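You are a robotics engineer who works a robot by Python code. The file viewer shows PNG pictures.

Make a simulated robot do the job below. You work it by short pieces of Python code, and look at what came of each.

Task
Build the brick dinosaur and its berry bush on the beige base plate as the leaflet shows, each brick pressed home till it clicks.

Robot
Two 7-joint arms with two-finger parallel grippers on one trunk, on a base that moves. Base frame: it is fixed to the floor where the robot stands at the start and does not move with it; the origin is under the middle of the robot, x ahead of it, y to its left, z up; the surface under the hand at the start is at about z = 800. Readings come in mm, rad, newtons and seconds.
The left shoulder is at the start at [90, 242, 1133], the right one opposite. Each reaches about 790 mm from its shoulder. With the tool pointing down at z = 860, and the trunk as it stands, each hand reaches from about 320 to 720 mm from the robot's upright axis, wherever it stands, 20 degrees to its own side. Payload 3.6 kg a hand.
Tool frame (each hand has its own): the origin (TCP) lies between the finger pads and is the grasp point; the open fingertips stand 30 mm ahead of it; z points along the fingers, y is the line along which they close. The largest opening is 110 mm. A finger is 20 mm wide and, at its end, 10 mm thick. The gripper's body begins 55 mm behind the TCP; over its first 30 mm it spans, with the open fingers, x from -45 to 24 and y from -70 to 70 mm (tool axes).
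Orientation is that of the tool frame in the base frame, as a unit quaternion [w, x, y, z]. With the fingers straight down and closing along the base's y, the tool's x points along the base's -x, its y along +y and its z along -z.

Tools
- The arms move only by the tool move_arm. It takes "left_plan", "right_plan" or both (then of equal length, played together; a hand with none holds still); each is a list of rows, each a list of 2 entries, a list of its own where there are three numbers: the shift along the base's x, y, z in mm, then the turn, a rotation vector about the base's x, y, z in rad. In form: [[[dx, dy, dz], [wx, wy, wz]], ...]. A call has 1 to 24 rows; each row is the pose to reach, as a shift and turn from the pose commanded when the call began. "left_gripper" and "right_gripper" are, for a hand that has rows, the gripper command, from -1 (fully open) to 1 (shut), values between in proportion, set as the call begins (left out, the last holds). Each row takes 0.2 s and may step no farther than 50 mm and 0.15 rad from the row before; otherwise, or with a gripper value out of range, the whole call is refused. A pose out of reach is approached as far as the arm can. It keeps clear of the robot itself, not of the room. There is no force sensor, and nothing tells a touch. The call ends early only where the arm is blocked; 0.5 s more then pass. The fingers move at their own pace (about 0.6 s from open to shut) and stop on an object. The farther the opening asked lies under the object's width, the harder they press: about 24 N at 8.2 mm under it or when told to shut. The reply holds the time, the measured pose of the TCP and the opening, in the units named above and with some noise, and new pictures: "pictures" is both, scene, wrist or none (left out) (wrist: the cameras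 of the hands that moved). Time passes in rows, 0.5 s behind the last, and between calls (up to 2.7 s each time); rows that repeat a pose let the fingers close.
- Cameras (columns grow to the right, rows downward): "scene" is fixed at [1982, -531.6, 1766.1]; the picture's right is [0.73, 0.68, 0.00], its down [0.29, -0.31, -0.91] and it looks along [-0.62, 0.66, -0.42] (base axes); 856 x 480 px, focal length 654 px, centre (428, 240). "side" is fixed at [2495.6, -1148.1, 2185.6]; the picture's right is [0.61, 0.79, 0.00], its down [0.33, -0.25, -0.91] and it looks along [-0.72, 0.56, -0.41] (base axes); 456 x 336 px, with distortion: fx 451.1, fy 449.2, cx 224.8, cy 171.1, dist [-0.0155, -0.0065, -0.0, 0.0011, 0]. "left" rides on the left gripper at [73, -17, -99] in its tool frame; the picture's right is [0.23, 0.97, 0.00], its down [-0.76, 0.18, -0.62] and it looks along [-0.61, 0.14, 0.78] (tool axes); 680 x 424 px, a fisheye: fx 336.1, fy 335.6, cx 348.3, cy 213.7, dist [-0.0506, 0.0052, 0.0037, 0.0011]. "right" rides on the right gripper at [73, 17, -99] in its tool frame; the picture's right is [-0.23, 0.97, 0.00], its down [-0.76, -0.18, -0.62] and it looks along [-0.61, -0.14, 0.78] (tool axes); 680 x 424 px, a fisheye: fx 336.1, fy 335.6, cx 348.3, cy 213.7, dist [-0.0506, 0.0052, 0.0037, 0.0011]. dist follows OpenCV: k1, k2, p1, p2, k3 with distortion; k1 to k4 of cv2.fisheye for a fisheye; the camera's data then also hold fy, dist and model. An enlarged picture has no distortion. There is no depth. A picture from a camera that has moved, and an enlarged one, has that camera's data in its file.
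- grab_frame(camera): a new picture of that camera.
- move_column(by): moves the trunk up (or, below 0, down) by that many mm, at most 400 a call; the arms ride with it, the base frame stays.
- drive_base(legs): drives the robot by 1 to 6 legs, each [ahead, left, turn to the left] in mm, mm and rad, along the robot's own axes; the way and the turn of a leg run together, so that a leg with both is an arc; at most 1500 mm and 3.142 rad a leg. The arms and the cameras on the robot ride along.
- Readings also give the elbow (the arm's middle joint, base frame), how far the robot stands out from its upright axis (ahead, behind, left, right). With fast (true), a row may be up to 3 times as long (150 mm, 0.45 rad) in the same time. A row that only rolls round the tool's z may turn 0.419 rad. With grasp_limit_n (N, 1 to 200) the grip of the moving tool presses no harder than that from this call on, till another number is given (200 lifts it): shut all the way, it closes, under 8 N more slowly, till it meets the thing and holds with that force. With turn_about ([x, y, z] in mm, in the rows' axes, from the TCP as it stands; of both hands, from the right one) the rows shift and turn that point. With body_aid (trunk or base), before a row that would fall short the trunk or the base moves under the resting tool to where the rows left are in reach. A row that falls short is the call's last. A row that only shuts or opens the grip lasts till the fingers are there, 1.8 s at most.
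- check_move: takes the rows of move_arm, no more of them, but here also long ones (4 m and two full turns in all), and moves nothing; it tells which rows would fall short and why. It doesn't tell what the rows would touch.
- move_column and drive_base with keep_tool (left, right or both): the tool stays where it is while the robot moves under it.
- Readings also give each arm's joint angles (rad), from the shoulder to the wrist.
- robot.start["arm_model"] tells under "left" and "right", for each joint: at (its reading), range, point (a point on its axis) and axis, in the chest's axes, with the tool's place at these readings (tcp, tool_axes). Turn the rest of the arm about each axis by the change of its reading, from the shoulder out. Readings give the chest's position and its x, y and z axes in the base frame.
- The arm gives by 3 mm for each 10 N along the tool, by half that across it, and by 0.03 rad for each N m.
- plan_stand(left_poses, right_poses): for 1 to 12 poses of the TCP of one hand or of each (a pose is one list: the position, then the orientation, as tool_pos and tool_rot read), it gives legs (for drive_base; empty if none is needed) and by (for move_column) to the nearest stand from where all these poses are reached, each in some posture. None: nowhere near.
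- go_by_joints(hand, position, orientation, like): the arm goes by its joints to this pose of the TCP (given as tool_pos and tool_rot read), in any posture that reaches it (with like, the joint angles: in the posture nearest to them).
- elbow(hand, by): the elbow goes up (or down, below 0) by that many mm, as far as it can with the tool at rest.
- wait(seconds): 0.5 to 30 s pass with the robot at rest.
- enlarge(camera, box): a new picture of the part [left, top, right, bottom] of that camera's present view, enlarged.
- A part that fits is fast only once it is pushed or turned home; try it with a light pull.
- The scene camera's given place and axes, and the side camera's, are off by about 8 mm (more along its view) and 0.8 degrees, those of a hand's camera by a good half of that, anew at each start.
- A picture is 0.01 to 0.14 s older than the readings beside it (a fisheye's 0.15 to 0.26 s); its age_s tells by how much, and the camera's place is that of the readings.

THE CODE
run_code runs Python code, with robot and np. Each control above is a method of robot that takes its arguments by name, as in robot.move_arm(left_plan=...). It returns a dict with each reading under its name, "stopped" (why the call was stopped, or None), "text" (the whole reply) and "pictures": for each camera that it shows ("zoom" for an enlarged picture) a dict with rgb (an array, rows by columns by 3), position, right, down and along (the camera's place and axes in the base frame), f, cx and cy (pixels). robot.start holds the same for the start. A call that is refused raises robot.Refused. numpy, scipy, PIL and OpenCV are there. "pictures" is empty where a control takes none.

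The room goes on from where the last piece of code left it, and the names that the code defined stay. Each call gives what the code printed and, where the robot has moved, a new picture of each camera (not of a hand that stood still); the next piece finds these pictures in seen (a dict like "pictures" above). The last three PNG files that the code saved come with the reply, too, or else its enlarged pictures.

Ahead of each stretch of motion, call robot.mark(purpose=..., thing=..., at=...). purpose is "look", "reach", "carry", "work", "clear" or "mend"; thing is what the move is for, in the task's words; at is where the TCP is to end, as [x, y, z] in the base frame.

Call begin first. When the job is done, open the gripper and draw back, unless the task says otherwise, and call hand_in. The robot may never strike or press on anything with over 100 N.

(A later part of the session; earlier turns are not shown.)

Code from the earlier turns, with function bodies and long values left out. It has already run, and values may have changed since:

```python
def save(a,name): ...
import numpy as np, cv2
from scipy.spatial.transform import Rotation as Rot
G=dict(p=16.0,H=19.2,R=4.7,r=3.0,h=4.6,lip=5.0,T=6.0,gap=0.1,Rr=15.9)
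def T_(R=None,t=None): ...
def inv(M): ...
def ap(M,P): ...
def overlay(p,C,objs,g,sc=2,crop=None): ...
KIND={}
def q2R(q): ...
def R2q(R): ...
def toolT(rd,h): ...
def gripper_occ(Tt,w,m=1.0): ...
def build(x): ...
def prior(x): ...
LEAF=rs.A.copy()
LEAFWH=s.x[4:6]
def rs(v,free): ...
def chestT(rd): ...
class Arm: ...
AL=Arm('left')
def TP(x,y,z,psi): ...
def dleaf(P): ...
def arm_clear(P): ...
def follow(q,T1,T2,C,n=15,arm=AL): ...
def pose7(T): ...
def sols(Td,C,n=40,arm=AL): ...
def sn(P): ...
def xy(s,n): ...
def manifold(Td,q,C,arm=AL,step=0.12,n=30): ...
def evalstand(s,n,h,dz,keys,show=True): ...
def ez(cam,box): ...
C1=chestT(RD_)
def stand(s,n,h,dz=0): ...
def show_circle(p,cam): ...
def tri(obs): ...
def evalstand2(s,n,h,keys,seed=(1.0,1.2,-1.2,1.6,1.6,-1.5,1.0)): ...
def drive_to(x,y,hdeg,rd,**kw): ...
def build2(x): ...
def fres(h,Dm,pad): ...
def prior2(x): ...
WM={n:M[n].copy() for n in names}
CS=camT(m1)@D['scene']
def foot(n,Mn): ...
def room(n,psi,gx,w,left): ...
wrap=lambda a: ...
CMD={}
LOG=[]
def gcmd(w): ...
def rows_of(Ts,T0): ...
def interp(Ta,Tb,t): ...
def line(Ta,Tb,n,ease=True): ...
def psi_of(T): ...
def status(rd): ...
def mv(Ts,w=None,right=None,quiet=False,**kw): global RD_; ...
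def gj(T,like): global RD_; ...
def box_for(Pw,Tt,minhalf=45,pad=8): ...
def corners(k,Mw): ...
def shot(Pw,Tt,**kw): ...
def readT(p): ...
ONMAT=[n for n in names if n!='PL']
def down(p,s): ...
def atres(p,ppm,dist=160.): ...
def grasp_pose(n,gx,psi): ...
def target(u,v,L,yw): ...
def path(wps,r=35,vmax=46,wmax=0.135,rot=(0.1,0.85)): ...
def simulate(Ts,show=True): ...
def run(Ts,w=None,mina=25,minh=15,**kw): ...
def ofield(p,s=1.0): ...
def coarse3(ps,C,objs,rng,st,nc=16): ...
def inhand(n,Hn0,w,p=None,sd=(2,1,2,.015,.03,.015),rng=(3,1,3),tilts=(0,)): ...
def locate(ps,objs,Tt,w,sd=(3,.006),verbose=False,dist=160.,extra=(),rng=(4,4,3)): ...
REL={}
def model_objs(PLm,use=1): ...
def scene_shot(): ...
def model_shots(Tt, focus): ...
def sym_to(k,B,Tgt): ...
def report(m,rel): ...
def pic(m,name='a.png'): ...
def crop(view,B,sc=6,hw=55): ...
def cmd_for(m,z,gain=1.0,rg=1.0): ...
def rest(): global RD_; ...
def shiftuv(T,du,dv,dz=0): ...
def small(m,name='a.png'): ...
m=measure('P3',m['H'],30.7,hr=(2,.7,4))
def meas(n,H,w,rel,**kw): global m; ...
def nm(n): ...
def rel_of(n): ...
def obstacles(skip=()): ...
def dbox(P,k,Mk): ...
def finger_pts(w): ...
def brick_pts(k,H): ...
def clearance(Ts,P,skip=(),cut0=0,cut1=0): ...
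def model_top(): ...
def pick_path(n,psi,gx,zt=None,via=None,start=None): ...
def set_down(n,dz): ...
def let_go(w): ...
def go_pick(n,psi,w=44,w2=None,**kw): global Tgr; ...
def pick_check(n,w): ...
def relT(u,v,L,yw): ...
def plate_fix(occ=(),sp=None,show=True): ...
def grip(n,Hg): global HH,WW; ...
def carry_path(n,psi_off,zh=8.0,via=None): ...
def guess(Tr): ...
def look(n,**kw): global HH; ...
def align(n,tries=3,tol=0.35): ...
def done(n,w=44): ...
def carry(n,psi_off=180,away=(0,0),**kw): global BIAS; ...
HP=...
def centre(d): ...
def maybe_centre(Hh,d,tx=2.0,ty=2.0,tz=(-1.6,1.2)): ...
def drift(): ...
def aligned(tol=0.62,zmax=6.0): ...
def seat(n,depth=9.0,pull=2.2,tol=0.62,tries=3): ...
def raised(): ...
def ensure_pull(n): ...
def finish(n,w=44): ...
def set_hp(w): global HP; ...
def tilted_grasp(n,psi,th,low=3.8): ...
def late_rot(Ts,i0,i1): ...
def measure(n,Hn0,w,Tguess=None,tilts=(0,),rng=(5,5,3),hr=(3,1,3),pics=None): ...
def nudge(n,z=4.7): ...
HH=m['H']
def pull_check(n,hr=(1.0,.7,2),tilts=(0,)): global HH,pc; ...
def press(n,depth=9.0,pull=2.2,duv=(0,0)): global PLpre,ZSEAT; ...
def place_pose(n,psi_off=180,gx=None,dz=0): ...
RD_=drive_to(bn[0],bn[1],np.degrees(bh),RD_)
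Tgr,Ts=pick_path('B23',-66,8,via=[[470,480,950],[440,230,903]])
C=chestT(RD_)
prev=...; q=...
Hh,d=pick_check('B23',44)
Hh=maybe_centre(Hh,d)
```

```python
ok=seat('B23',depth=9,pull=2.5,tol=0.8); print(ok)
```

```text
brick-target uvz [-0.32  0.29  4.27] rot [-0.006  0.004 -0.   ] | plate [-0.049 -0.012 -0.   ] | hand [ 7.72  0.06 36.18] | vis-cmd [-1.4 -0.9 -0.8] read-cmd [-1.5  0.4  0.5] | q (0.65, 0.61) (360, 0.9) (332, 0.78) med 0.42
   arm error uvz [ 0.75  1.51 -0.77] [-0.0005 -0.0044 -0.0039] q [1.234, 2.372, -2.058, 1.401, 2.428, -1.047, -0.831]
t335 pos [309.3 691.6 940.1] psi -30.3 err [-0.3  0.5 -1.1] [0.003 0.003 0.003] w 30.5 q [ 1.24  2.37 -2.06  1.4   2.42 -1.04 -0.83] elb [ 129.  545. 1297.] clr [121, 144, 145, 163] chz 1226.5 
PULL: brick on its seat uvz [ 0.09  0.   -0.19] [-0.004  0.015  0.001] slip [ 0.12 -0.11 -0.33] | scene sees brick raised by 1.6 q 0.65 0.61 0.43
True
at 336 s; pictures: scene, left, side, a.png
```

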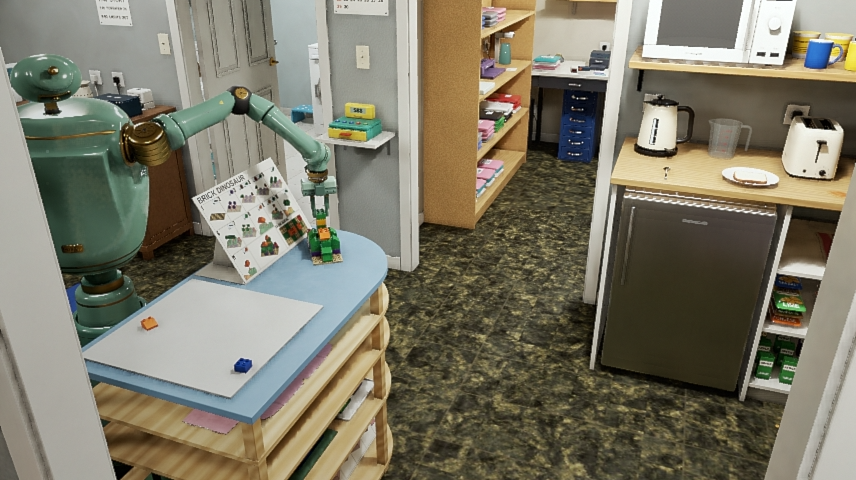

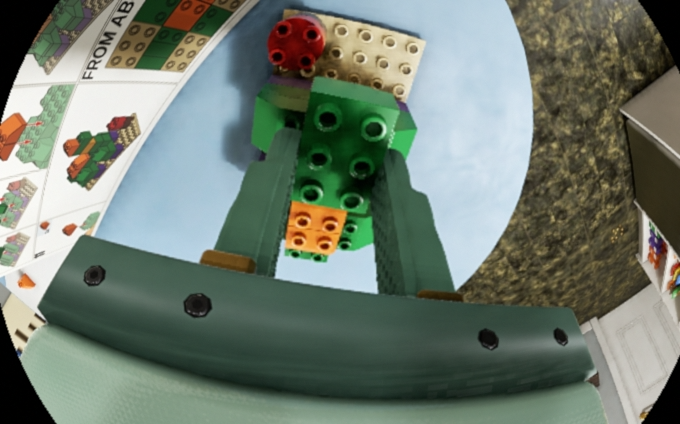

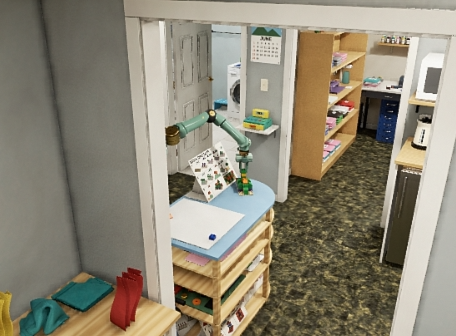

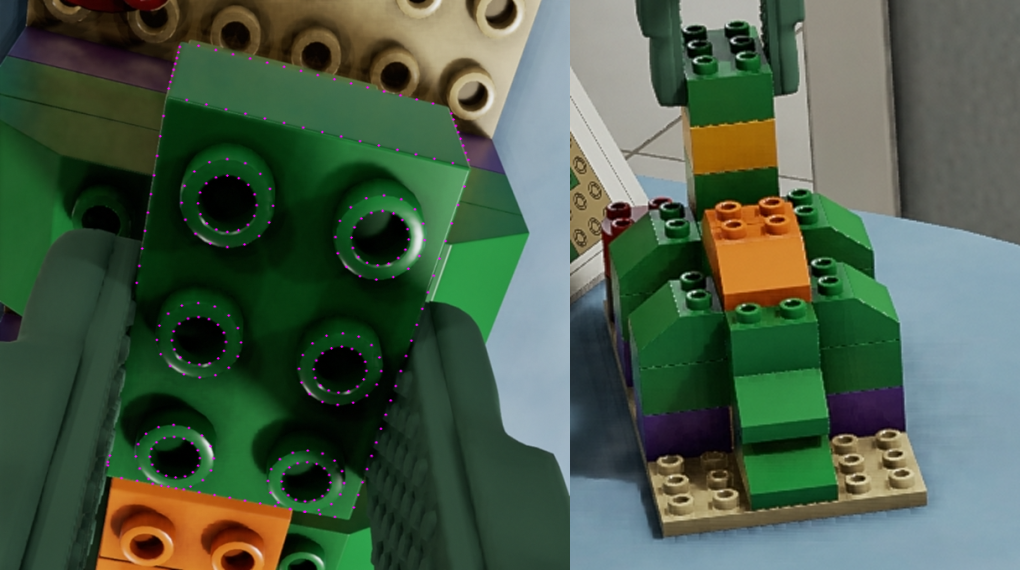

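```python
finish('B23',44)
def scene_shot(): return ez('scene',[262,188,404,268])
for via in ([[465,480,965],[460,250,925]],[[470,480,965],[480,230,920]],[[455,480,965]]):
    Tgr,Ts=pick_path('O2',3,4,via=via)
    print(via,clearance(Ts,finger_pts(44),cut0=14),(inv(Tgr)@WM['O2'])[:3,3],Rot.from_matrix((inv(Tgr)@WM['O2'])[:3,:3]).as_rotvec().round(2)); simulate(Ts)
    print(robot.check_move(left_plan=rows_of(Ts[:24],CMD['left']))['text'])
Tgr,Ts=pick_path('O2',3,4,via=[[465,480,965],[460,250,925]])
C=chestT(RD_); q=np.array(RD_['left_joint angles']); prev=CMD['left']
for T in Ts:
    q,ok=follow(q,prev,T,C,2); prev=T; P=AL.fk(q,C)[1]
    print(T[:3,3].round(0),'%.0f'%psi_of(T),'elb',P[3].round(0),arm_clear(P),'hand %.0f'%dleaf(ap(T,HP)).min(),q.round(2))
print([j['range'] for j in robot.start['arm_model']['left']['joints']] if 'joints' in robot.start['arm_model']['left'] else robot.start['arm_model']['left'])
```

```text
opening 44.9
[[465, 480, 965], [460, 250, 925]] (5.6, 'B23', 0) [-4.   0.  37.6] [3.14 0.   0.  ]
sim rows 20 ok True arm clr -15 hand clr 105 q [ 0.5   0.75 -0.71  1.99  1.57 -2.14  2.29]
every row is in reach
[[470, 480, 965], [480, 230, 920]] (5.8, 'B23', 0) [-4.   0.  37.6] [3.14 0.   0.  ]
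sim rows 20 ok True arm clr -11 hand clr 107 q [ 0.53  0.77 -0.75  1.99  1.57 -2.11  2.29]
every row is in reach
[[455, 480, 965]] (5.4, 'B23', 0) [-4.   0.  37.6] [3.14 0.   0.  ]
sim rows 20 ok True arm clr -17 hand clr 76 q [ 0.5   0.75 -0.7   1.99  1.57 -2.16  2.29]
every row is in reach
[310. 691. 959.] -30 elb [ 124.  540. 1312.] [122, 148, 155, 171] hand 107 [ 1.2   2.4  -2.01  1.42  2.44 -1.07 -0.82]
[326. 669. 976.] -29 elb [ 130.  534. 1331.] [122, 153, 172, 184] hand 121 [ 1.11  2.4  -1.93  1.51  2.45 -1.06 -0.73]
[352. 633. 977.] -28 elb [ 149.  528. 1344.] [122, 155, 185, 193] hand 130 [ 1.02  2.37 -1.86  1.62  2.42 -1.   -0.59]
[378. 598. 974.] -26 elb [ 172.  522. 1353.] [122, 155, 196, 200] hand 138 [ 0.93  2.32 -1.78  1.69  2.39 -0.94 -0.45]
[405. 562. 971.] -24 elb [ 197.  514. 1357.] [122, 155, 206, 208] hand 146 [ 0.83  2.27 -1.67  1.75  2.36 -0.9  -0.29]
[431. 526. 968.] -22 elb [ 223.  506. 1359.] [122, 154, 216, 214] hand 153 [ 0.73  2.21 -1.55  1.79  2.33 -0.88 -0.12]
[451. 486. 964.] -20 elb [ 246.  497. 1358.] [122, 152, 221, 215] hand 154 [ 0.63  2.17 -1.42  1.83  2.27 -0.86  0.06]
[462. 443. 958.] -17 elb [ 266.  487. 1357.] [122, 151, 221, 206] hand 146 [ 0.52  2.13 -1.28  1.89  2.2  -0.84  0.27]
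[463. 400. 951.] -15 elb [ 284.  477. 1355.] [122, 149, 212, 188] hand 130 [ 0.42  2.09 -1.14  1.97  2.09 -0.82  0.51]
[462. 356. 943.] -12 elb [ 302.  469. 1347.] [121, 146, 198, 171] hand 111 [ 0.32  2.05 -0.99  2.03  1.98 -0.84  0.76]
[461. 312. 936.] -10 elb [ 321.  463. 1329.] [120, 139, 186, 162] hand 105 [ 0.22  1.97 -0.82  2.08  1.89 -0.91  1.03]
[457. 268. 929.] -8 elb [ 337.  461. 1298.] [114, 129, 176, 160] hand 106 [ 0.12  1.86 -0.62  2.11  1.81 -1.06  1.29]
[449. 225. 922.] -5 elb [ 346.  463. 1240.] [98, 109, 160, 164] hand 117 [ 0.02  1.66 -0.37  2.14  1.76 -1.33  1.55]
[436. 182. 916.] -3 elb [ 339.  453. 1138.] [67, 62, 121, 172] hand 141 [ 0.13  1.32 -0.29  2.16  1.77 -1.81  1.83]
[422. 141. 911.] -1 elb [ 348.  420. 1094.] [54, 38, 98, 187] hand 154 [ 0.34  1.15 -0.45  2.16  1.78 -2.01  2.05]
[407.  99. 906.] 1 elb [ 356.  382. 1065.] [45, 22, 80, 208] hand 176 [ 0.48  1.01 -0.59  2.15  1.79 -2.14  2.23]
[394.  61. 896.] 2 elb [ 361.  346. 1044.] [39, 9, 66, 231] hand 203 [ 0.57  0.88 -0.69  2.1   1.77 -2.22  2.36]
[386.  40. 877.] 3 elb [ 355.  325. 1026.] [36, -2, 48, 246] hand 219 [ 0.58  0.8  -0.73  2.05  1.7  -2.22  2.38]
[386.  39. 856.] 3 elb [ 345.  324. 1015.] [34, -11, 34, 246] hand 220 [ 0.53  0.77 -0.72  2.01  1.61 -2.17  2.32]
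[386.  39. 846.] 3 elb [ 340.  324. 1010.] [33, -15, 28, 246] hand 220 [ 0.5   0.75 -0.71  1.99  1.57 -2.14  2.29]
{'at': [0.61889, 2.38691, -0.24871, 2.34852, 2.74942, -1.51233, 0.81821], 'range': [[-1.15192, 2.96706], [-0.40143, 2.56563], [-2.56563, 2.56563], [0.03491, 2.51327], [-2.86234, 2.86234], [-2.86234, 2.86234], [-3.00197, 3.00197]], 'point': [[19.4, 173.5, 0.2], [19.4, 241.5, 0.2], [-20.2, 305.6, 55.8], [-86.7, 460.4, 197.8], [8.3, 445.8, 208.4], [190.2, 376.7, 186.2], [201.1, 376.7, 132.3]], 'axis': [[0.0, -1.0, -0.0002], [0.8142, -0.0001, 0.5805], [0.423, -0.6849, -0.5933], [0.185, 0.7063, -0.6834], [-0.9288, 0.3528, 0.1132], [-0.7188, -0.5918, 0.3647], [-0.1975, -0.0011, 0.9803]], 'slides': [False, False, False, False, False, False, False], 'tcp': [227.7, 376.9, -0.1], 'tool_axes': [[-0.9803, 0.001, -0.1975], [0.0008, 1.0, 0.0013], [0.1975, 0.0011, -0.9803]]}
at 337 s; pictures: scene, left, side
```

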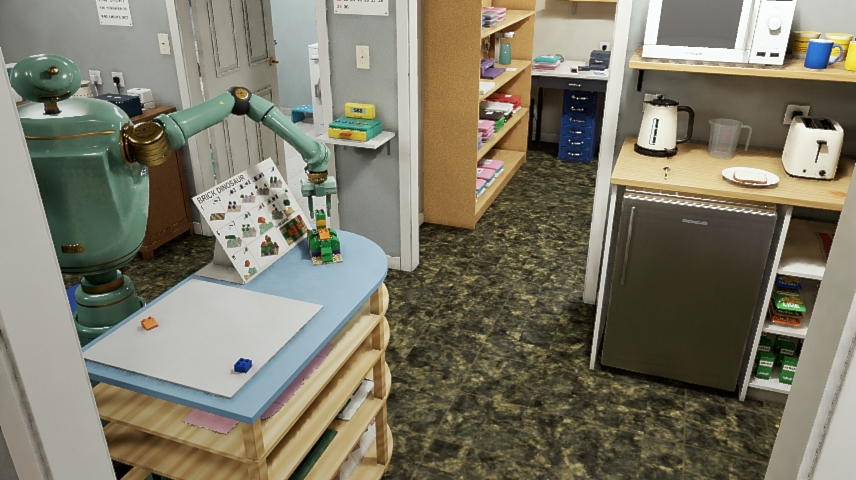

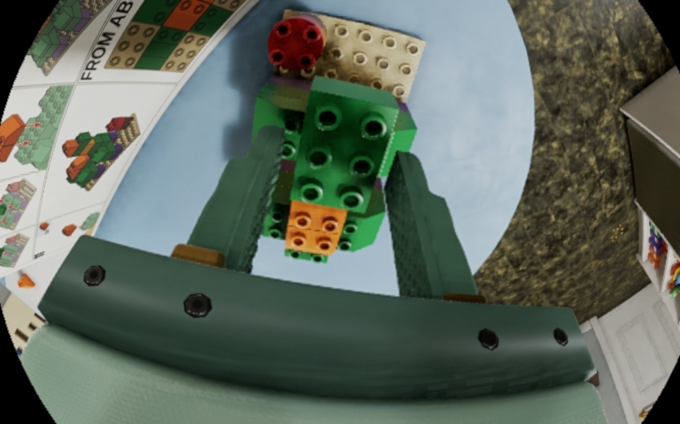

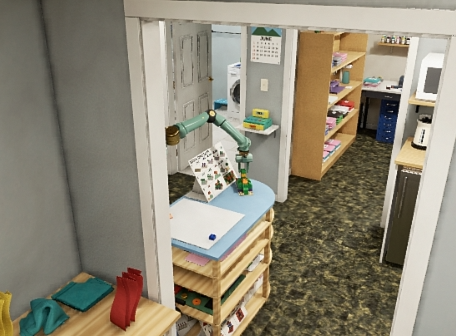

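```python
def simq(Ts,q=None,prev=None):
    C=chestT(RD_); q=np.array(RD_['left_joint angles']) if q is None else q.copy(); prev=CMD['left'] if prev is None else prev
    mc=999; mh=999; okk=True
    for T in Ts:
        q,ok=follow(q,prev,T,C,2); prev=T; okk&=ok; P=AL.fk(q,C)[1]; mc=min(mc,min(arm_clear(P))); mh=min(mh,dleaf(ap(T,HP)).min())
    return okk,mc,round(mh),q,P[3]
res=[]
for via in ([[465,480,960],[460,250,915]],[[500,450,955],[520,220,910]],[[530,430,950],[560,200,905]],[[560,420,945],[600,180,900]],[[540,330,925]],[[600,300,920]]):
    Tgr,Ts0=pick_path('O2',3,4,via=via); N=len(Ts0)
    for i0,i1 in ((1,N-2),(N-9,N-2),(N-7,N-2)):
        Ts=late_rot(Ts0,i0,i1); ok,mc,mh,q,el=simq(Ts)
        print(via,N,(i0,i1),ok,mc,mh,q.round(2),el.round(0))
```

```text
[[465, 480, 960], [460, 250, 915]] 20 (1, 18) True -7 100 [ 0.55  0.79 -0.77  1.99  1.57 -2.09  2.29] [ 349.  326. 1020.]
[[465, 480, 960], [460, 250, 915]] 20 (11, 18) True 7 97 [ 0.64  0.84 -0.9   1.99  1.57 -1.98  2.29] [ 364.  328. 1039.]
[[465, 480, 960], [460, 250, 915]] 20 (13, 18) True 8 97 [ 0.64  0.85 -0.91  1.99  1.57 -1.98  2.29] [ 365.  328. 1040.]
[[500, 450, 955], [520, 220, 910]] 21 (1, 19) True 4 107 [ 0.62  0.83 -0.87  1.99  1.57 -2.01  2.29] [ 361.  327. 1035.]
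[[500, 450, 955], [520, 220, 910]] 21 (12, 19) True 15 107 [ 0.7   0.87 -0.99  1.99  1.57 -1.92  2.29] [ 373.  328. 1051.]
[[500, 450, 955], [520, 220, 910]] 21 (14, 19) True 16 107 [ 0.7   0.87 -0.99  1.99  1.57 -1.92  2.29] [ 373.  328. 1051.]
[[530, 430, 950], [560, 200, 905]] 22 (1, 20) True 12 107 [ 0.67  0.86 -0.95  1.99  1.57 -1.95  2.29] [ 369.  328. 1046.]
[[530, 430, 950], [560, 200, 905]] 22 (13, 20) True 22 107 [ 0.75  0.89 -1.05  1.99  1.57 -1.88  2.29] [ 379.  327. 1060.]
[[530, 430, 950], [560, 200, 905]] 22 (15, 20) True 22 107 [ 0.75  0.89 -1.05  1.99  1.57 -1.88  2.29] [ 379.  327. 1060.]
[[560, 420, 945], [600, 180, 900]] 23 (1, 21) True 20 107 [ 0.74  0.89 -1.03  1.99  1.57 -1.89  2.29] [ 377.  328. 1057.]
[[560, 420, 945], [600, 180, 900]] 23 (14, 21) True 28 107 [ 0.8   0.91 -1.12  1.99  1.57 -1.83  2.29] [ 385.  327. 1069.]
[[560, 420, 945], [600, 180, 900]] 23 (16, 21) True 28 107 [ 0.8   0.91 -1.12  1.99  1.57 -1.83  2.29] [ 385.  327. 1069.]
[[540, 330, 925]] 21 (1, 19) True 4 107 [ 0.62  0.83 -0.87  1.99  1.57 -2.01  2.29] [ 361.  327. 1035.]
[[540, 330, 925]] 21 (12, 19) True 15 107 [ 0.7   0.87 -0.98  1.99  1.57 -1.92  2.29] [ 373.  328. 1050.]
[[540, 330, 925]] 21 (14, 19) True 16 107 [ 0.7   0.87 -0.99  1.99  1.57 -1.92  2.29] [ 373.  328. 1051.]
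[[600, 300, 920]] 22 (1, 20) True 14 107 [ 0.69  0.87 -0.97  1.99  1.57 -1.94  2.29] [ 371.  328. 1048.]
[[600, 300, 920]] 22 (13, 20) True 22 107 [ 0.76  0.89 -1.06  1.99  1.57 -1.87  2.29] [ 380.  327. 1061.]
[[600, 300, 920]] 22 (15, 20) True 23 107 [ 0.76  0.9  -1.06  1.99  1.57 -1.87  2.29] [ 380.  327. 1061.]
at 337 s; pictures: none, as the robot has not moved
```

```python
print(robot.start['chest position'],robot.start['chest axes']); print(C1.round(3))
def simq(Ts,q=None,prev=None,C=None):
    C=chestT(RD_) if C is None else C; q=np.array(RD_['left_joint angles']) if q is None else q.copy(); prev=CMD['left'] if prev is None else prev
    mc=999; mh=999; okk=True
    for T in Ts:
        q,ok=follow(q,prev,T,C,2); prev=T; okk&=ok; P=AL.fk(q,C)[1]; mc=min(mc,min(arm_clear(P))); mh=min(mh,dleaf(ap(T,HP)).min())
    return okk,mc,round(mh),q,P[3]
def late2(T0,Ts,i0,i1):
    T1=Ts[-1]; out=[]
    for i,T in enumerate(Ts):
        f=np.clip((i-i0)/(i1-i0),0,1); U=interp(T0,T1,f); U[:3,3]=T[:3,3]; out.append(U)
    return out
Tgr=grasp_pose('O2',4,3); b=Tgr[:3,3]; Tp=place_pose('O2',dz=8.5)
for dz in (60,90,120):
    C=T_(t=[0,0,dz])@chestT(RD_); T0=T_(t=[0,0,dz])@CMD['left']
    for via in ([[465,480,T0[2,3]-25],[460,250,925]],[[500,450,T0[2,3]-25],[510,220,920]]):
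        Ts0=path([T0]+via+[np.r_[b[:2],b[2]+52],Tgr]); N=len(Ts0)
        for i0,i1 in ((1,N-2),(N-9,N-2)):
            Ts=late2(T0,Ts0,i0,i1); ok,mc,mh,q,el=simq(Ts,prev=T0,C=C)
            Tb=path([Tgr,np.r_[b[:2],b[2]+56],[460,250,930],[465,480,985],np.r_[Tp[:2,3],Tp[2,3]+30],Tp]); r=simq(Tb,q,Tgr,C)
            print(dz,via[1],N,(i0,i1),ok,mc,mh,q.round(2),el.round(0),'| back',r[:3],r[3].round(2))
```

```text
[71.7, 0.4, 1136.7] [[0.9805, 0.0, -0.1964], [0.0, 1.0, -0.0002], [0.1964, 0.0002, 0.9805]]
[[   0.993    0.       0.116   41.6  ]
 [  -0.       1.       0.      -0.   ]
 [  -0.116   -0.       0.993 1226.3  ]
 [   0.       0.       0.       1.   ]]
60 [460, 250, 925] 19 (1, 17) True 61 105 [ 0.72  0.85 -1.15  1.84  1.4  -1.67  2.16] [ 371.  320. 1104.] | back (True, 67, 108) [ 1.3   2.32 -2.18  1.36  2.42 -0.95 -0.88]
60 [460, 250, 925] 19 (10, 17) True 68 100 [ 0.77  0.86 -1.23  1.84  1.41 -1.63  2.17] [ 378.  318. 1113.] | back (True, 75, 108) [ 1.33  2.33 -2.16  1.36  2.38 -0.98 -0.86]
60 [510, 220, 920] 20 (1, 18) True 64 131 [ 0.74  0.85 -1.19  1.84  1.4  -1.65  2.16] [ 375.  319. 1109.] | back (True, 71, 108) [ 1.31  2.33 -2.17  1.36  2.4  -0.96 -0.87]
60 [510, 220, 920] 20 (11, 18) True 72 131 [ 0.8   0.87 -1.26  1.84  1.41 -1.61  2.17] [ 381.  317. 1117.] | back (True, 78, 108) [ 1.34  2.34 -2.16  1.36  2.36 -0.99 -0.84]
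90 [460, 250, 925] 19 (1, 17) True 80 108 [ 0.72  0.82 -1.21  1.75  1.33 -1.56  2.11] [ 369.  313. 1128.] | back (True, 88, 108) [ 1.33  2.25 -2.29  1.31  2.47 -0.86 -0.96]
90 [460, 250, 925] 19 (10, 17) True 88 102 [ 0.77  0.83 -1.28  1.75  1.34 -1.52  2.12] [ 375.  311. 1136.] | back (True, 95, 108) [ 1.36  2.26 -2.28  1.31  2.43 -0.88 -0.93]
90 [510, 220, 920] 20 (1, 18) True 82 145 [ 0.73  0.82 -1.23  1.75  1.34 -1.55  2.11] [ 370.  312. 1130.] | back (True, 90, 108) [ 1.34  2.25 -2.29  1.31  2.46 -0.86 -0.95]
90 [510, 220, 920] 20 (11, 18) True 89 145 [ 0.78  0.83 -1.3   1.75  1.34 -1.51  2.12] [ 376.  310. 1137.] | back (True, 97, 108) [ 1.36  2.27 -2.28  1.31  2.43 -0.89 -0.93]
120 [460, 250, 925] 20 (1, 18) True 97 109 [ 0.72  0.78 -1.27  1.65  1.28 -1.46  2.05] [ 365.  304. 1151.] | back (True, 106, 108) [ 1.39  2.17 -2.43  1.25  2.56 -0.78 -1.05]
120 [460, 250, 925] 20 (11, 18) True 104 104 [ 0.76  0.79 -1.33  1.65  1.29 -1.42  2.06] [ 371.  301. 1157.] | back (True, 113, 108) [ 1.41  2.19 -2.42  1.25  2.52 -0.8  -1.02]
120 [510, 220, 920] 21 (1, 19) True 98 156 [ 0.72  0.78 -1.27  1.65  1.28 -1.45  2.05] [ 366.  304. 1151.] | back (True, 106, 108) [ 1.39  2.17 -2.43  1.25  2.55 -0.78 -1.05]
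120 [510, 220, 920] 21 (12, 19) True 104 151 [ 0.76  0.79 -1.33  1.65  1.29 -1.42  2.06] [ 371.  301. 1157.] | back (True, 113, 108) [ 1.41  2.19 -2.42  1.25  2.52 -0.8  -1.02]
at 337 s; pictures: none, as the robot has not moved
```

```python
Tgr=grasp_pose('O2',4,3)
robot.mark(purpose='reach',thing=nm('O2'),at=[float(x) for x in Tgr[:3,3]])
T0=toolT(RD_,'left'); Cp=CMD['left'].copy()
RD_=robot.move_column(by=60)
T1=toolT(RD_,'left'); print('moved',(T1[:3,3]-T0[:3,3]).round(1),'prev cmd',Cp[:3,3].round(1),psi_of(Cp)); print(RD_['text'])
CMD['left']=T_(t=[0,0,60])@Cp; status(RD_)
b=Tgr[:3,3]
Ts0=path([CMD['left'],[465,480,975],[460,250,925],np.r_[b[:2],b[2]+52],Tgr]); Ts=late_rot(Ts0,7,len(Ts0)-2)
print(clearance(Ts,finger_pts(44))); simulate(Ts); print(robot.check_move(left_plan=rows_of(Ts,CMD['left']))['text'])
```

```text
moved [ 1.1 -2.3 60.6] prev cmd [309.6 691.1 939.1] -30.093837558488193
clock: 338.0
left_tool_pos: [310.9, 689.3, 998.1]
left_tool_rot: [0.0, 0.261, 0.965, -0.001]
left_width: 44.9
left_joint angles: [1.267, 2.382, -2.021, 1.426, 2.328, -1.105, -0.724]
left_elbow: [111.5, 556.4, 1347.9]
right_tool_pos: [114.0, -236.6, 1278.5]
right_tool_rot: [-0.001, 0.556, 0.831, -0.001]
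right_width: 109.9
right_joint angles: [2.236, 0.663, -1.618, 2.016, -1.693, 2.037, -1.96]
right_elbow: [-123.5, -397.7, 1427.0]
trunk travel left (down, up): [-399.0, 364.0]
robot x, y, heading: [-71.2, 90.2, -0.681]
stands out: [408.0, 326.0, 767.0, 472.0]
chest position: [-50.8, 71.3, 1282.8]
chest axes: [[0.7748, -0.6277, -0.0748], [0.6295, 0.777, -0.0003], [0.0583, -0.0468, 0.9972]]
t338 pos [310.9 689.3 998.1] psi -30.3 err [ 1.3 -1.8 -1. ] [ 0.002 -0.001  0.003] w 44.9 q [ 1.27  2.38 -2.02  1.43  2.33 -1.1  -0.72] elb [ 112.  556. 1348.] clr [174, 198, 182, 189] chz 1282.8 
(6.0, 'O2', 18)
sim rows 19 ok True arm clr 77 hand clr 104 q [ 0.88  0.87 -1.38  1.8   1.45 -1.54  2.16]
every row is in reach
at 338 s; pictures: scene, right, left, side
```

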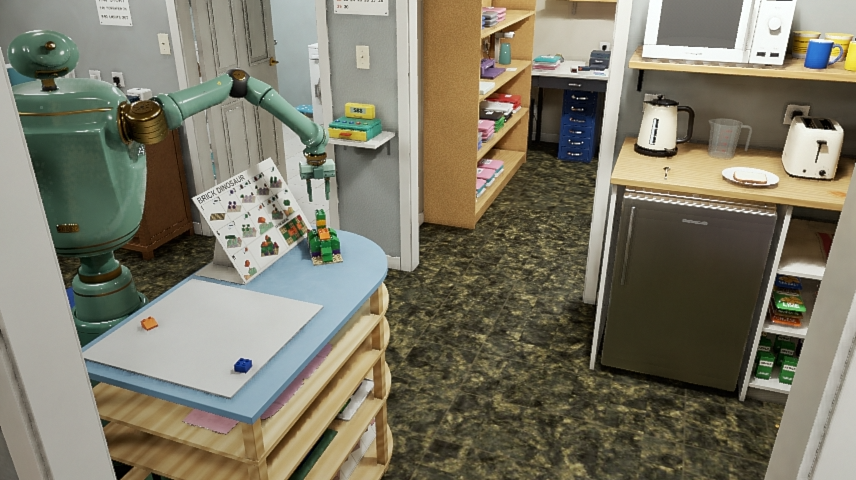

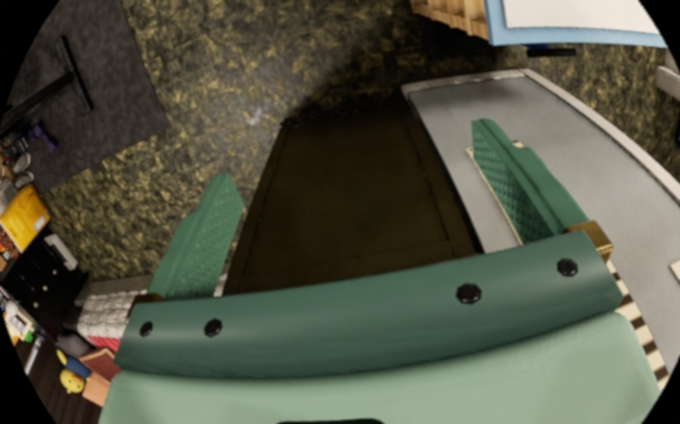

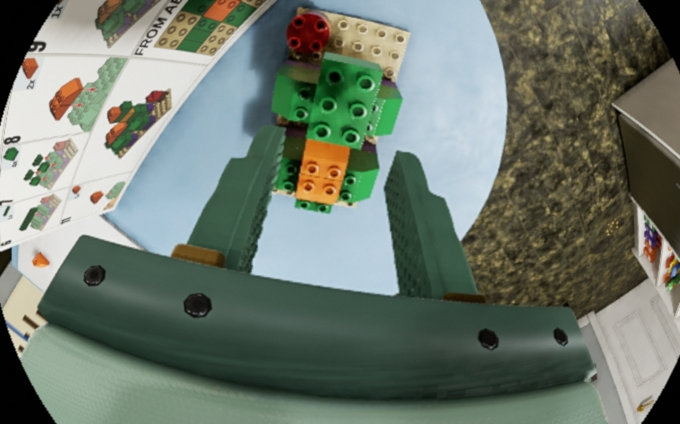

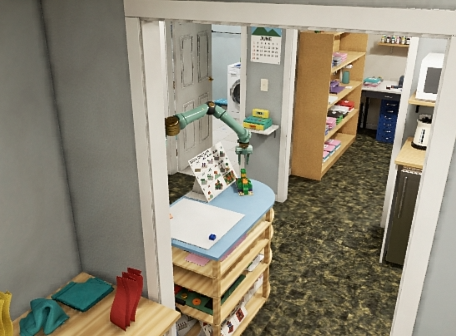

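```python
CMD['left'][:3,3]+=[0.5,-0.7,-0.4]
Ts0=path([CMD['left'],[465,480,975],[460,250,925],np.r_[b[:2],b[2]+52],Tgr]); Ts=late_rot(Ts0,7,len(Ts0)-2)
run(Ts+[Ts[-1]],w=48); rest(); Hh,d=pick_check('O2',48)
```

```text
sim rows 20 ok True arm clr 77 hand clr 104 q [ 0.88  0.87 -1.38  1.8   1.45 -1.54  2.16]
t342 pos [385.2  39.9 845.6] psi 3.3 err [-0.9  0.9 -0.3] [ 0.    -0.004 -0.001] w 47.8 q [ 0.89  0.86 -1.41  1.8   1.44 -1.52  2.17] elb [ 383.  314. 1136.] clr [110, 81, 118, 246] chz 1286.4 
brick in tool, off by [-1.5 -0.7  0.1] [ 0.001 -0.007  0.001] score 0.72 {(0, 0): (208, 0.88)}
at 343 s; pictures: scene, left, side, a.png
```

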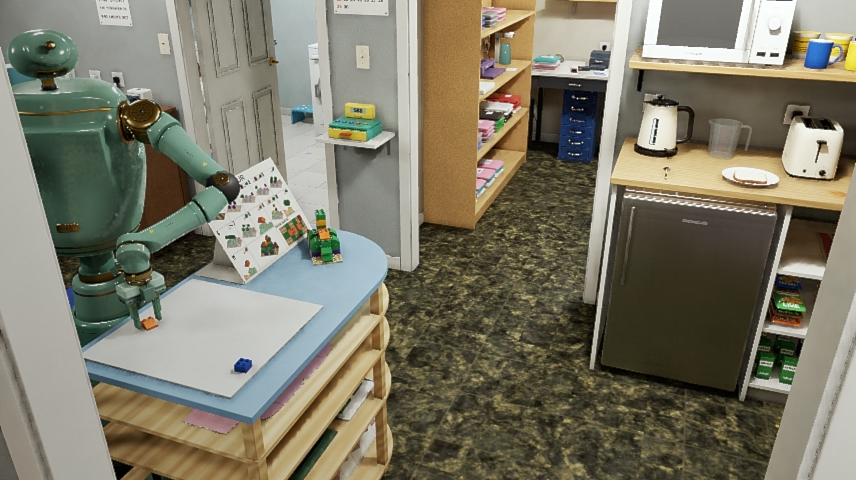

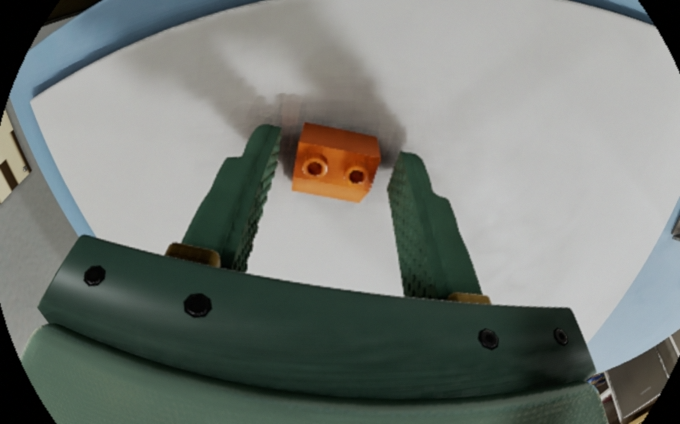

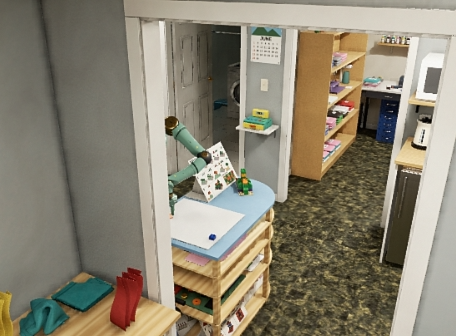

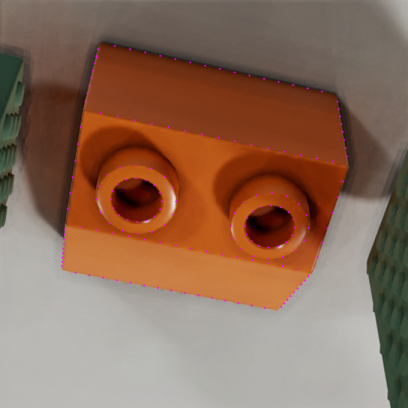

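```python
Hh=maybe_centre(Hh,d); grip('O2',Hh)
z=ez('scene',[268,208,314,252]); im=z['rgb']; 
save(cv2.resize(im,None,fx=1.6,fy=1.6,interpolation=cv2.INTER_CUBIC),'b.png')
Ts=carry_path('O2',180,zh=8.5,via=[[460,250,930],[465,480,985]]); simulate(Ts); print(robot.check_move(left_plan=rows_of(Ts[:24],CMD['left']))['text'])
```

```text
gripped 30.8 seat [-5.17 -0.15 37.4 ] score 0.67 {(0, 0): (203, 0.83)}
sim rows 20 ok True arm clr 88 hand clr 108 q [ 1.36  2.35 -2.12  1.37  2.28 -1.05 -0.76]
every row is in reach
at 344 s; pictures: scene, left, side, b.png
```

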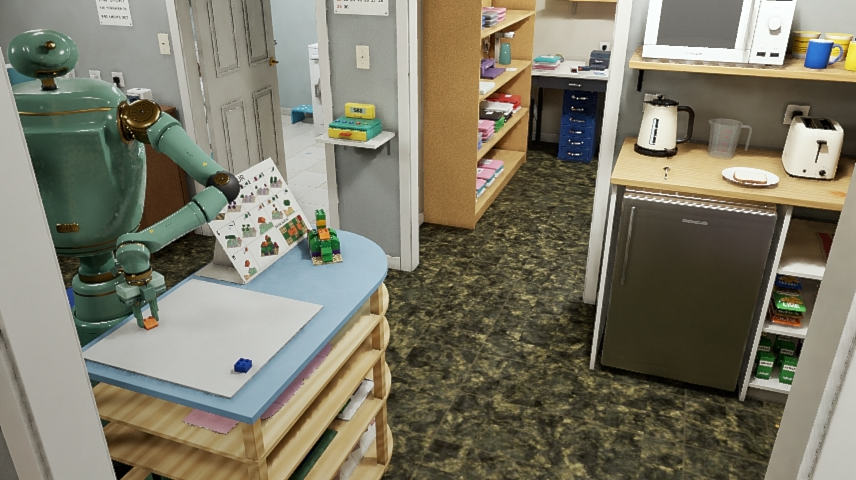

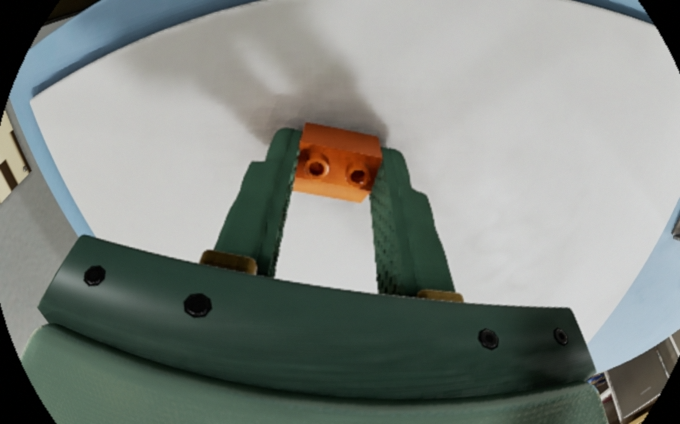

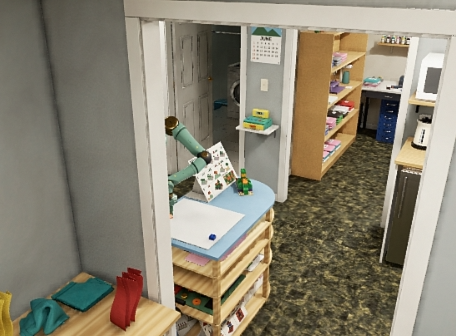

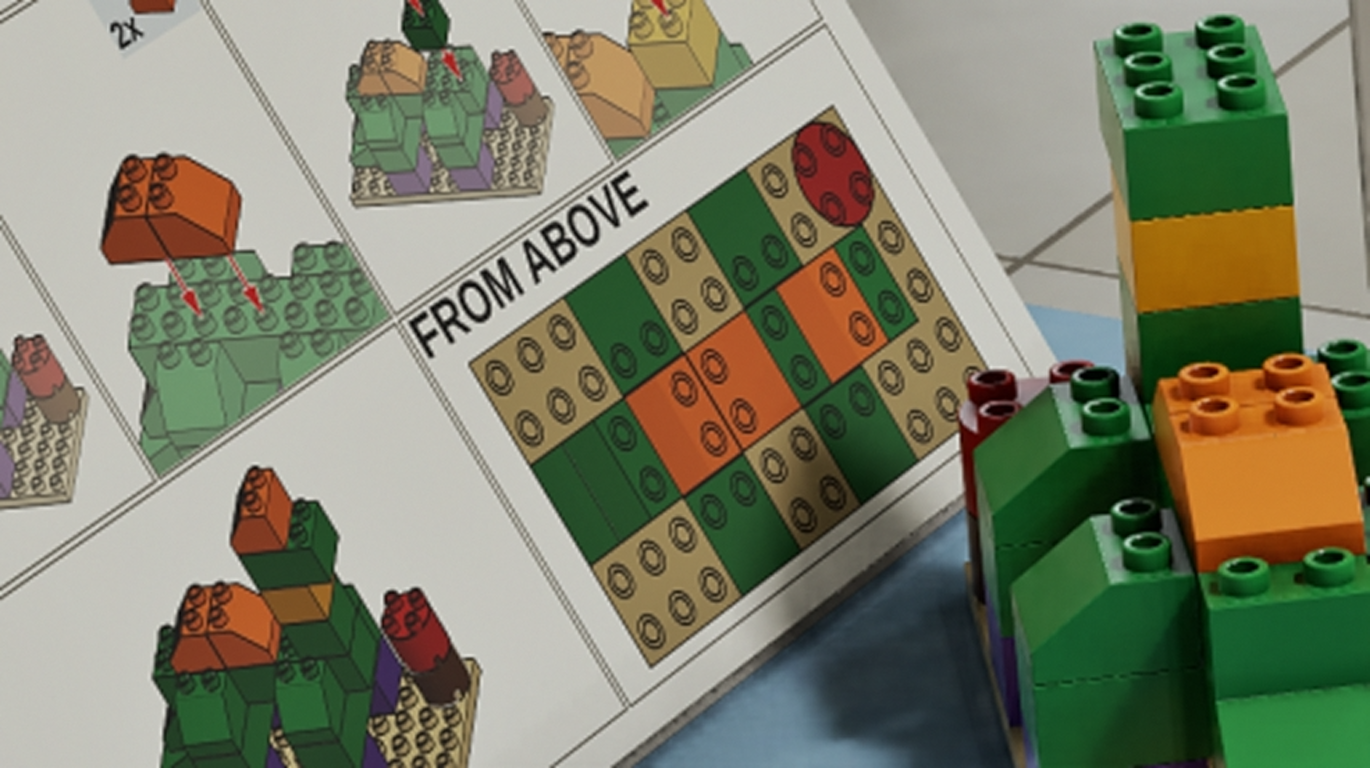

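```python
carry('O2',psi_off=180,zh=8.8,away=(0,-0.5),via=[[460,250,930],[465,480,985]]); look('O2'); small(m,'b.png')
```

```text
plate moved [-0.07  0.46] 0.0007 score 0.56 at [349.5 665.7] 149.6 [0.88, 0.75, 0.84, 0.84, 0.89, 0.83, 0.88, 0.89, 0.83, 0.65, 0.89, 0.85, 0.86, 0.86, 0.93, 0.88, 0.9, 0.78, 0.84, 0.89]
clearance fingers (12.3, 'B23', 19) brick (4.4, 'B23', 19)
sim rows 21 ok True arm clr 88 hand clr 108 q [ 1.35  2.35 -2.12  1.37  2.29 -1.05 -0.76]
t348 pos [304.3 692.2 969.2] psi -30.3 err [-0.7 -0.4  1.4] [ 0.004  0.001 -0.005] w 30.8 q [ 1.37  2.37 -2.1   1.39  2.26 -1.08 -0.73] elb [ 107.  554. 1324.] clr [177, 193, 160, 170] chz 1285.8 
 brick-target uvz [ 0.41  2.15 10.01] rot [0.    0.005 0.005] | plate [-0.029 -0.01  -0.   ] | hand [-5.05 -0.08 37.31] | vis-cmd [-2.4 -1.7  0.8] read-cmd [-2.2  0.1  1.4] | q (0.66, 0.6) (174, 0.89) (151, 0.82) med 0.43
   arm error uvz [1.18 2.7  0.85] [ 0.0005 -0.0049  0.0039] q [1.374, 2.372, -2.101, 1.393, 2.258, -1.082, -0.726]
at 348 s; pictures: scene, left, side, b.png
```

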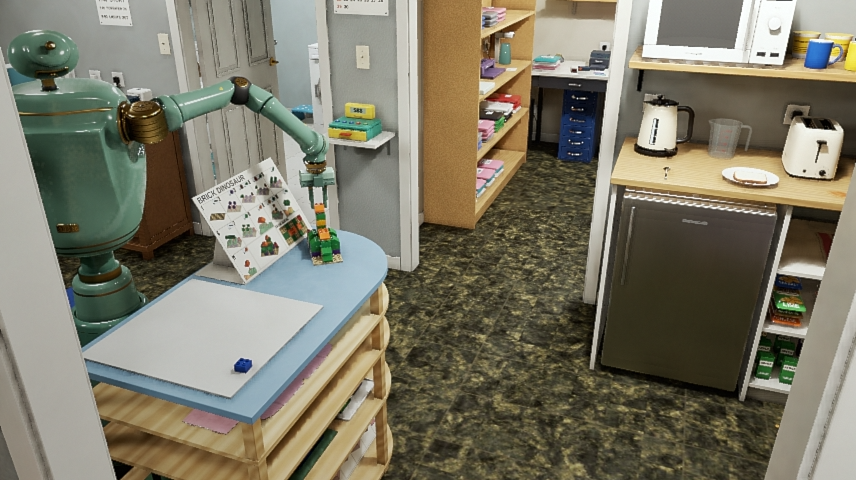

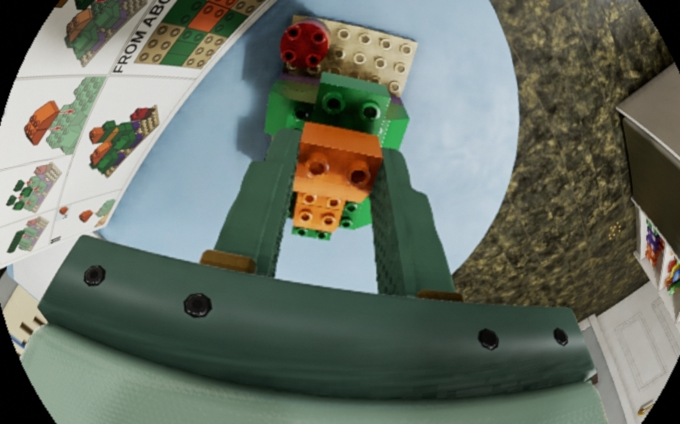

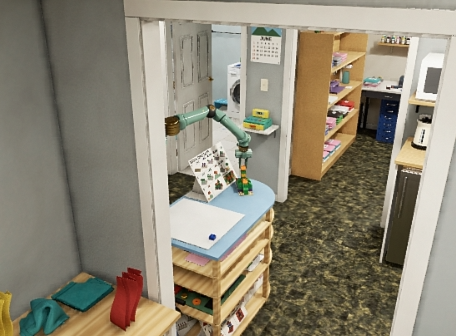

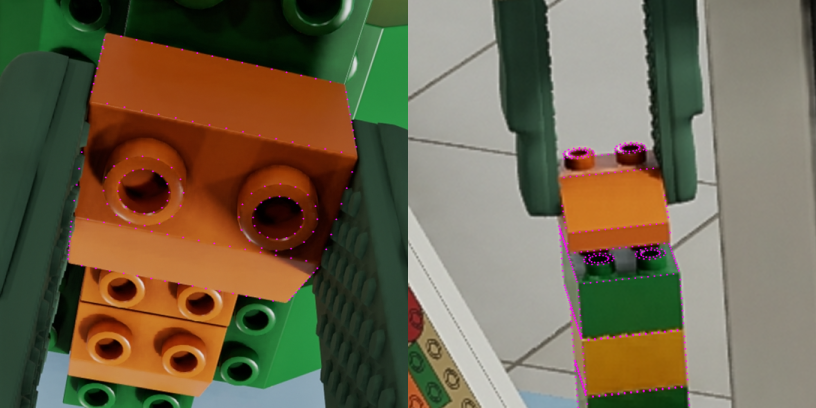

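```python
ok=seat('O2',depth=9,pull=2.3,tol=0.75); print(ok)
```

```text
brick-target uvz [-0.23  0.01  3.86] rot [0.001 0.006 0.   ] | plate [0.131 0.5   0.005] | hand [-5.06 -0.1  37.37] | vis-cmd [-2.4 -1.9 -0.1] read-cmd [-2.5 -0.5  0.8] | q (0.68, 0.61) (172, 0.91) (151, 0.79) med 0.42
   arm error uvz [ 1.08  2.86 -0.14] [ 0.0013 -0.0044  0.0038] q [1.391, 2.36, -2.119, 1.374, 2.255, -1.077, -0.731]
t351 pos [305.3 693.5 961. ] psi -30.9 err [-0.5 -0.2 -0.2] [ 0.004 -0.001  0.005] w 30.8 q [ 1.4   2.36 -2.13  1.37  2.25 -1.07 -0.74] elb [ 113.  559. 1318.] clr [177, 189, 156, 168] chz 1285.7 
PULL: brick on its seat uvz [-0.28 -0.1   0.14] [-0.001  0.016 -0.001] slip [-0.11  0.02 -0.06] | scene sees brick raised by 1.1 q 0.67 0.57 0.54
True
at 352 s; pictures: scene, left, side, a.png
```

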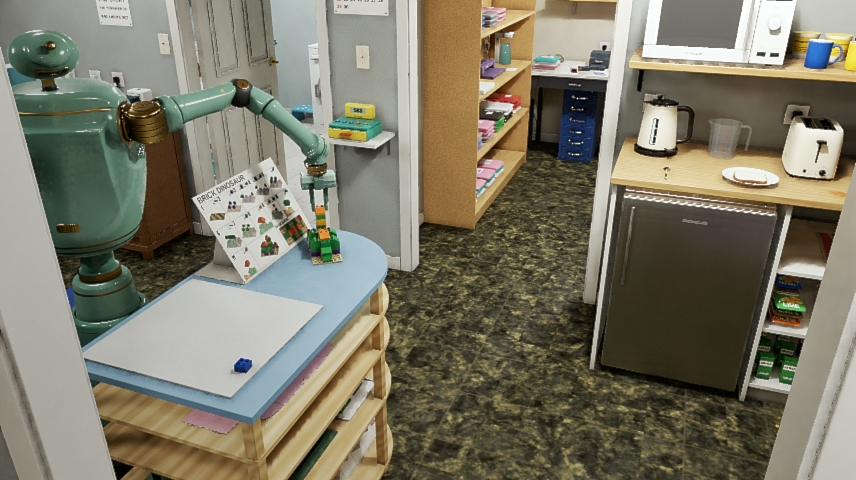

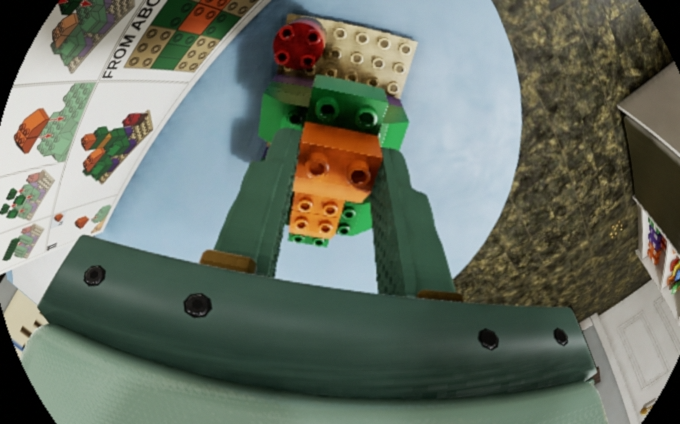

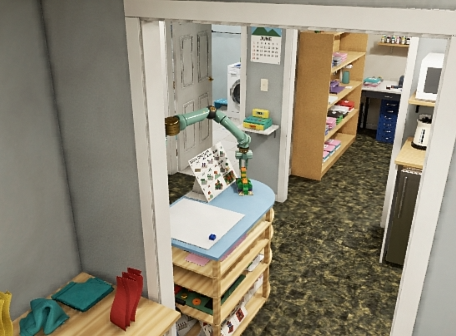

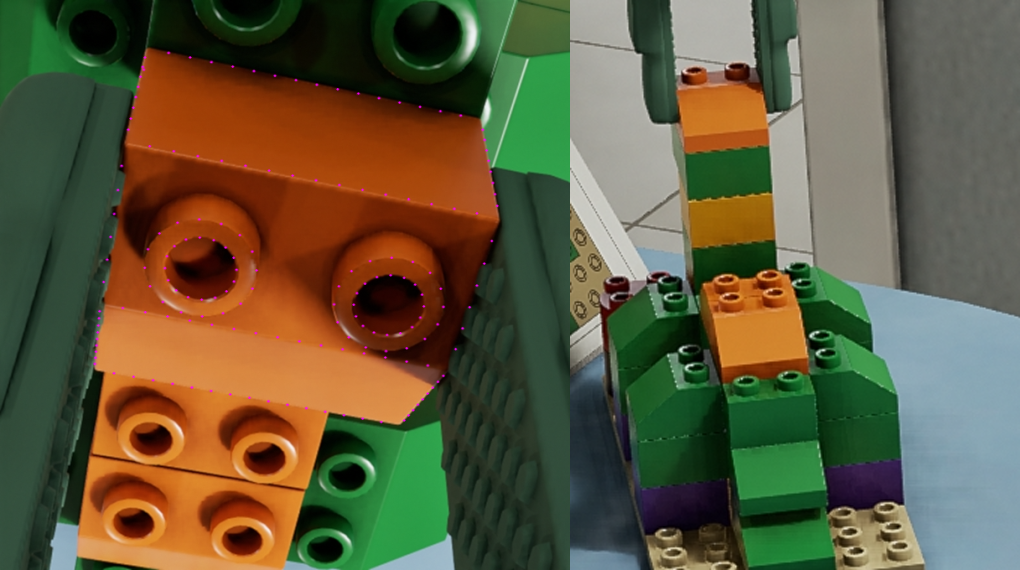

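```python
sp=scene_shot(); PLw=WM['PL']
occ=gripper_occ(pc['B']@inv(HH),WW+2,1.5)
names=list(REL)+['O2']
def rise(sel):
    objs=[(KIND[n],PLw@rel_of(n),1 if n in sel else 0) for n in names]+[(KIND['PL'],PLw,1 if 'PL' in sel else 0)]+occ
    return coarse3([sp],CS,objs,(0,3,4),(1,.1,.1))
for sel in (['O2'],['B23'],['Y'],['G22'],['O1','O3'],['S3','Gs5']):
    try:
        sh,sc=rise(sel); print(sel,np.round(sh,2),round(sc,2))
    except Exception as e: print(sel,e)
z=ez('scene',[305,198,337,230]); save(z['rgb'],'a.png')
z=ez('left',[290,80,400,190]); save(z['rgb'],'b.png')
```

```text
['O2'] [0.  1.6 1.1] 0.55
['B23'] [0.  0.9 1.7] 0.76
['Y'] [0.  0.9 1.6] 0.71
['G22'] [0.  0.3 1.2] 0.68
['O1', 'O3'] [0.  0.6 0.4] 0.6
['S3', 'Gs5'] [ 0.  -0.8  0.9] 0.69
at 352 s; pictures: a.png, b.png
```

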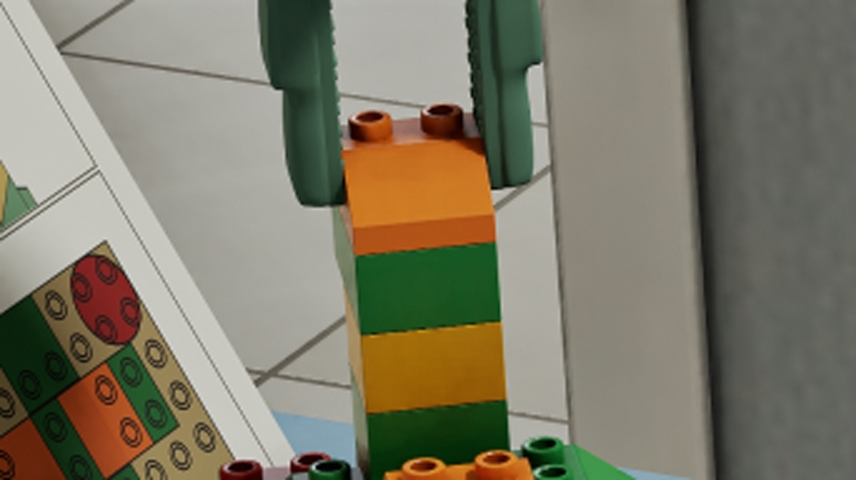

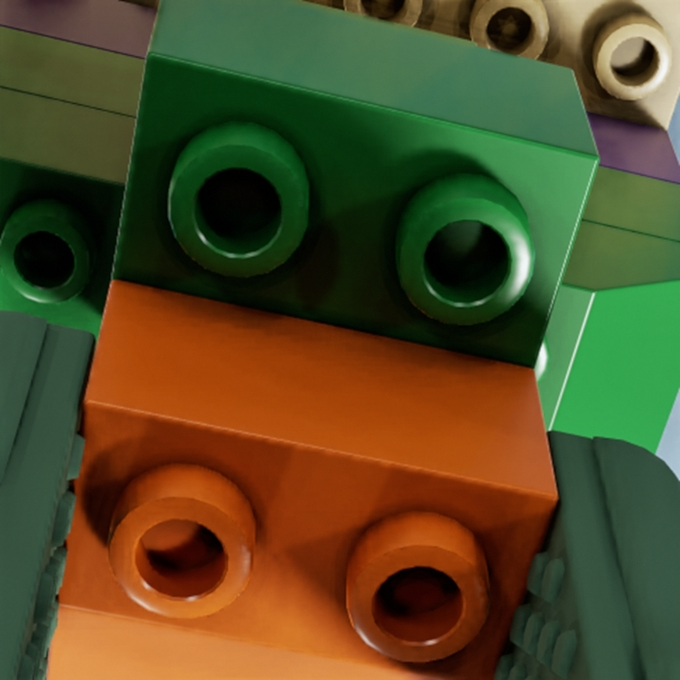

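```python
finish('O2',52)
a=CMD['left'][:3,3]; Te=TP(440,500,1060,-32)
set_hp(110)
Ts=path([CMD['left'],np.r_[a[:2],a[2]+60],Te])
print(clearance(Ts,finger_pts(52)))
robot.mark(purpose='clear',thing='the brick dinosaur',at=[float(x) for x in Te[:3,3]])
run(Ts,w=110)
sp=ez('scene',[262,190,404,270]); plate_fix(sp=sp)
save(np.ascontiguousarray(overlay(sp,CS,model_objs(WM['PL']),G,3)),'a.png')
z=ez('scene',[290,196,362,268]); save(cv2.resize(z['rgb'],None,fx=1.5,fy=1.5,interpolation=cv2.INTER_CUBIC),'b.png')
print(RD_['left_width'],len(REL),ONMAT)
```

```text
opening 51.7
(7.2, 'O2', 0)
sim rows 9 ok True arm clr 167 hand clr 95 q [ 0.86  2.21 -1.44  1.83  2.24 -1.14 -0.03]
t355 pos [ 440.4  498.5 1058.7] psi -32.3 err [ 0.4 -1.5 -1.3] [-0.001  0.002  0.005] w 109.8 q [ 0.85  2.22 -1.44  1.84  2.24 -1.14 -0.03] elb [ 196.  526. 1406.] clr [177, 209, 263, 257] chz 1285.5 
plate moved [ 0.06 -0.66] -0.0072 score 0.56 at [349.5 665.9] 149.4 [0.87, 0.82, 0.82, 1.0, 0.93, 0.83, 0.83, 0.89, 0.85, 0.7, 0.87, 0.88, 0.88, 0.86, 0.95, 0.84, 0.85, 0.82, 0.9, 0.89, 0.81]
109.8 21 ['BL']
at 355 s; pictures: scene, left, side, b.png
```

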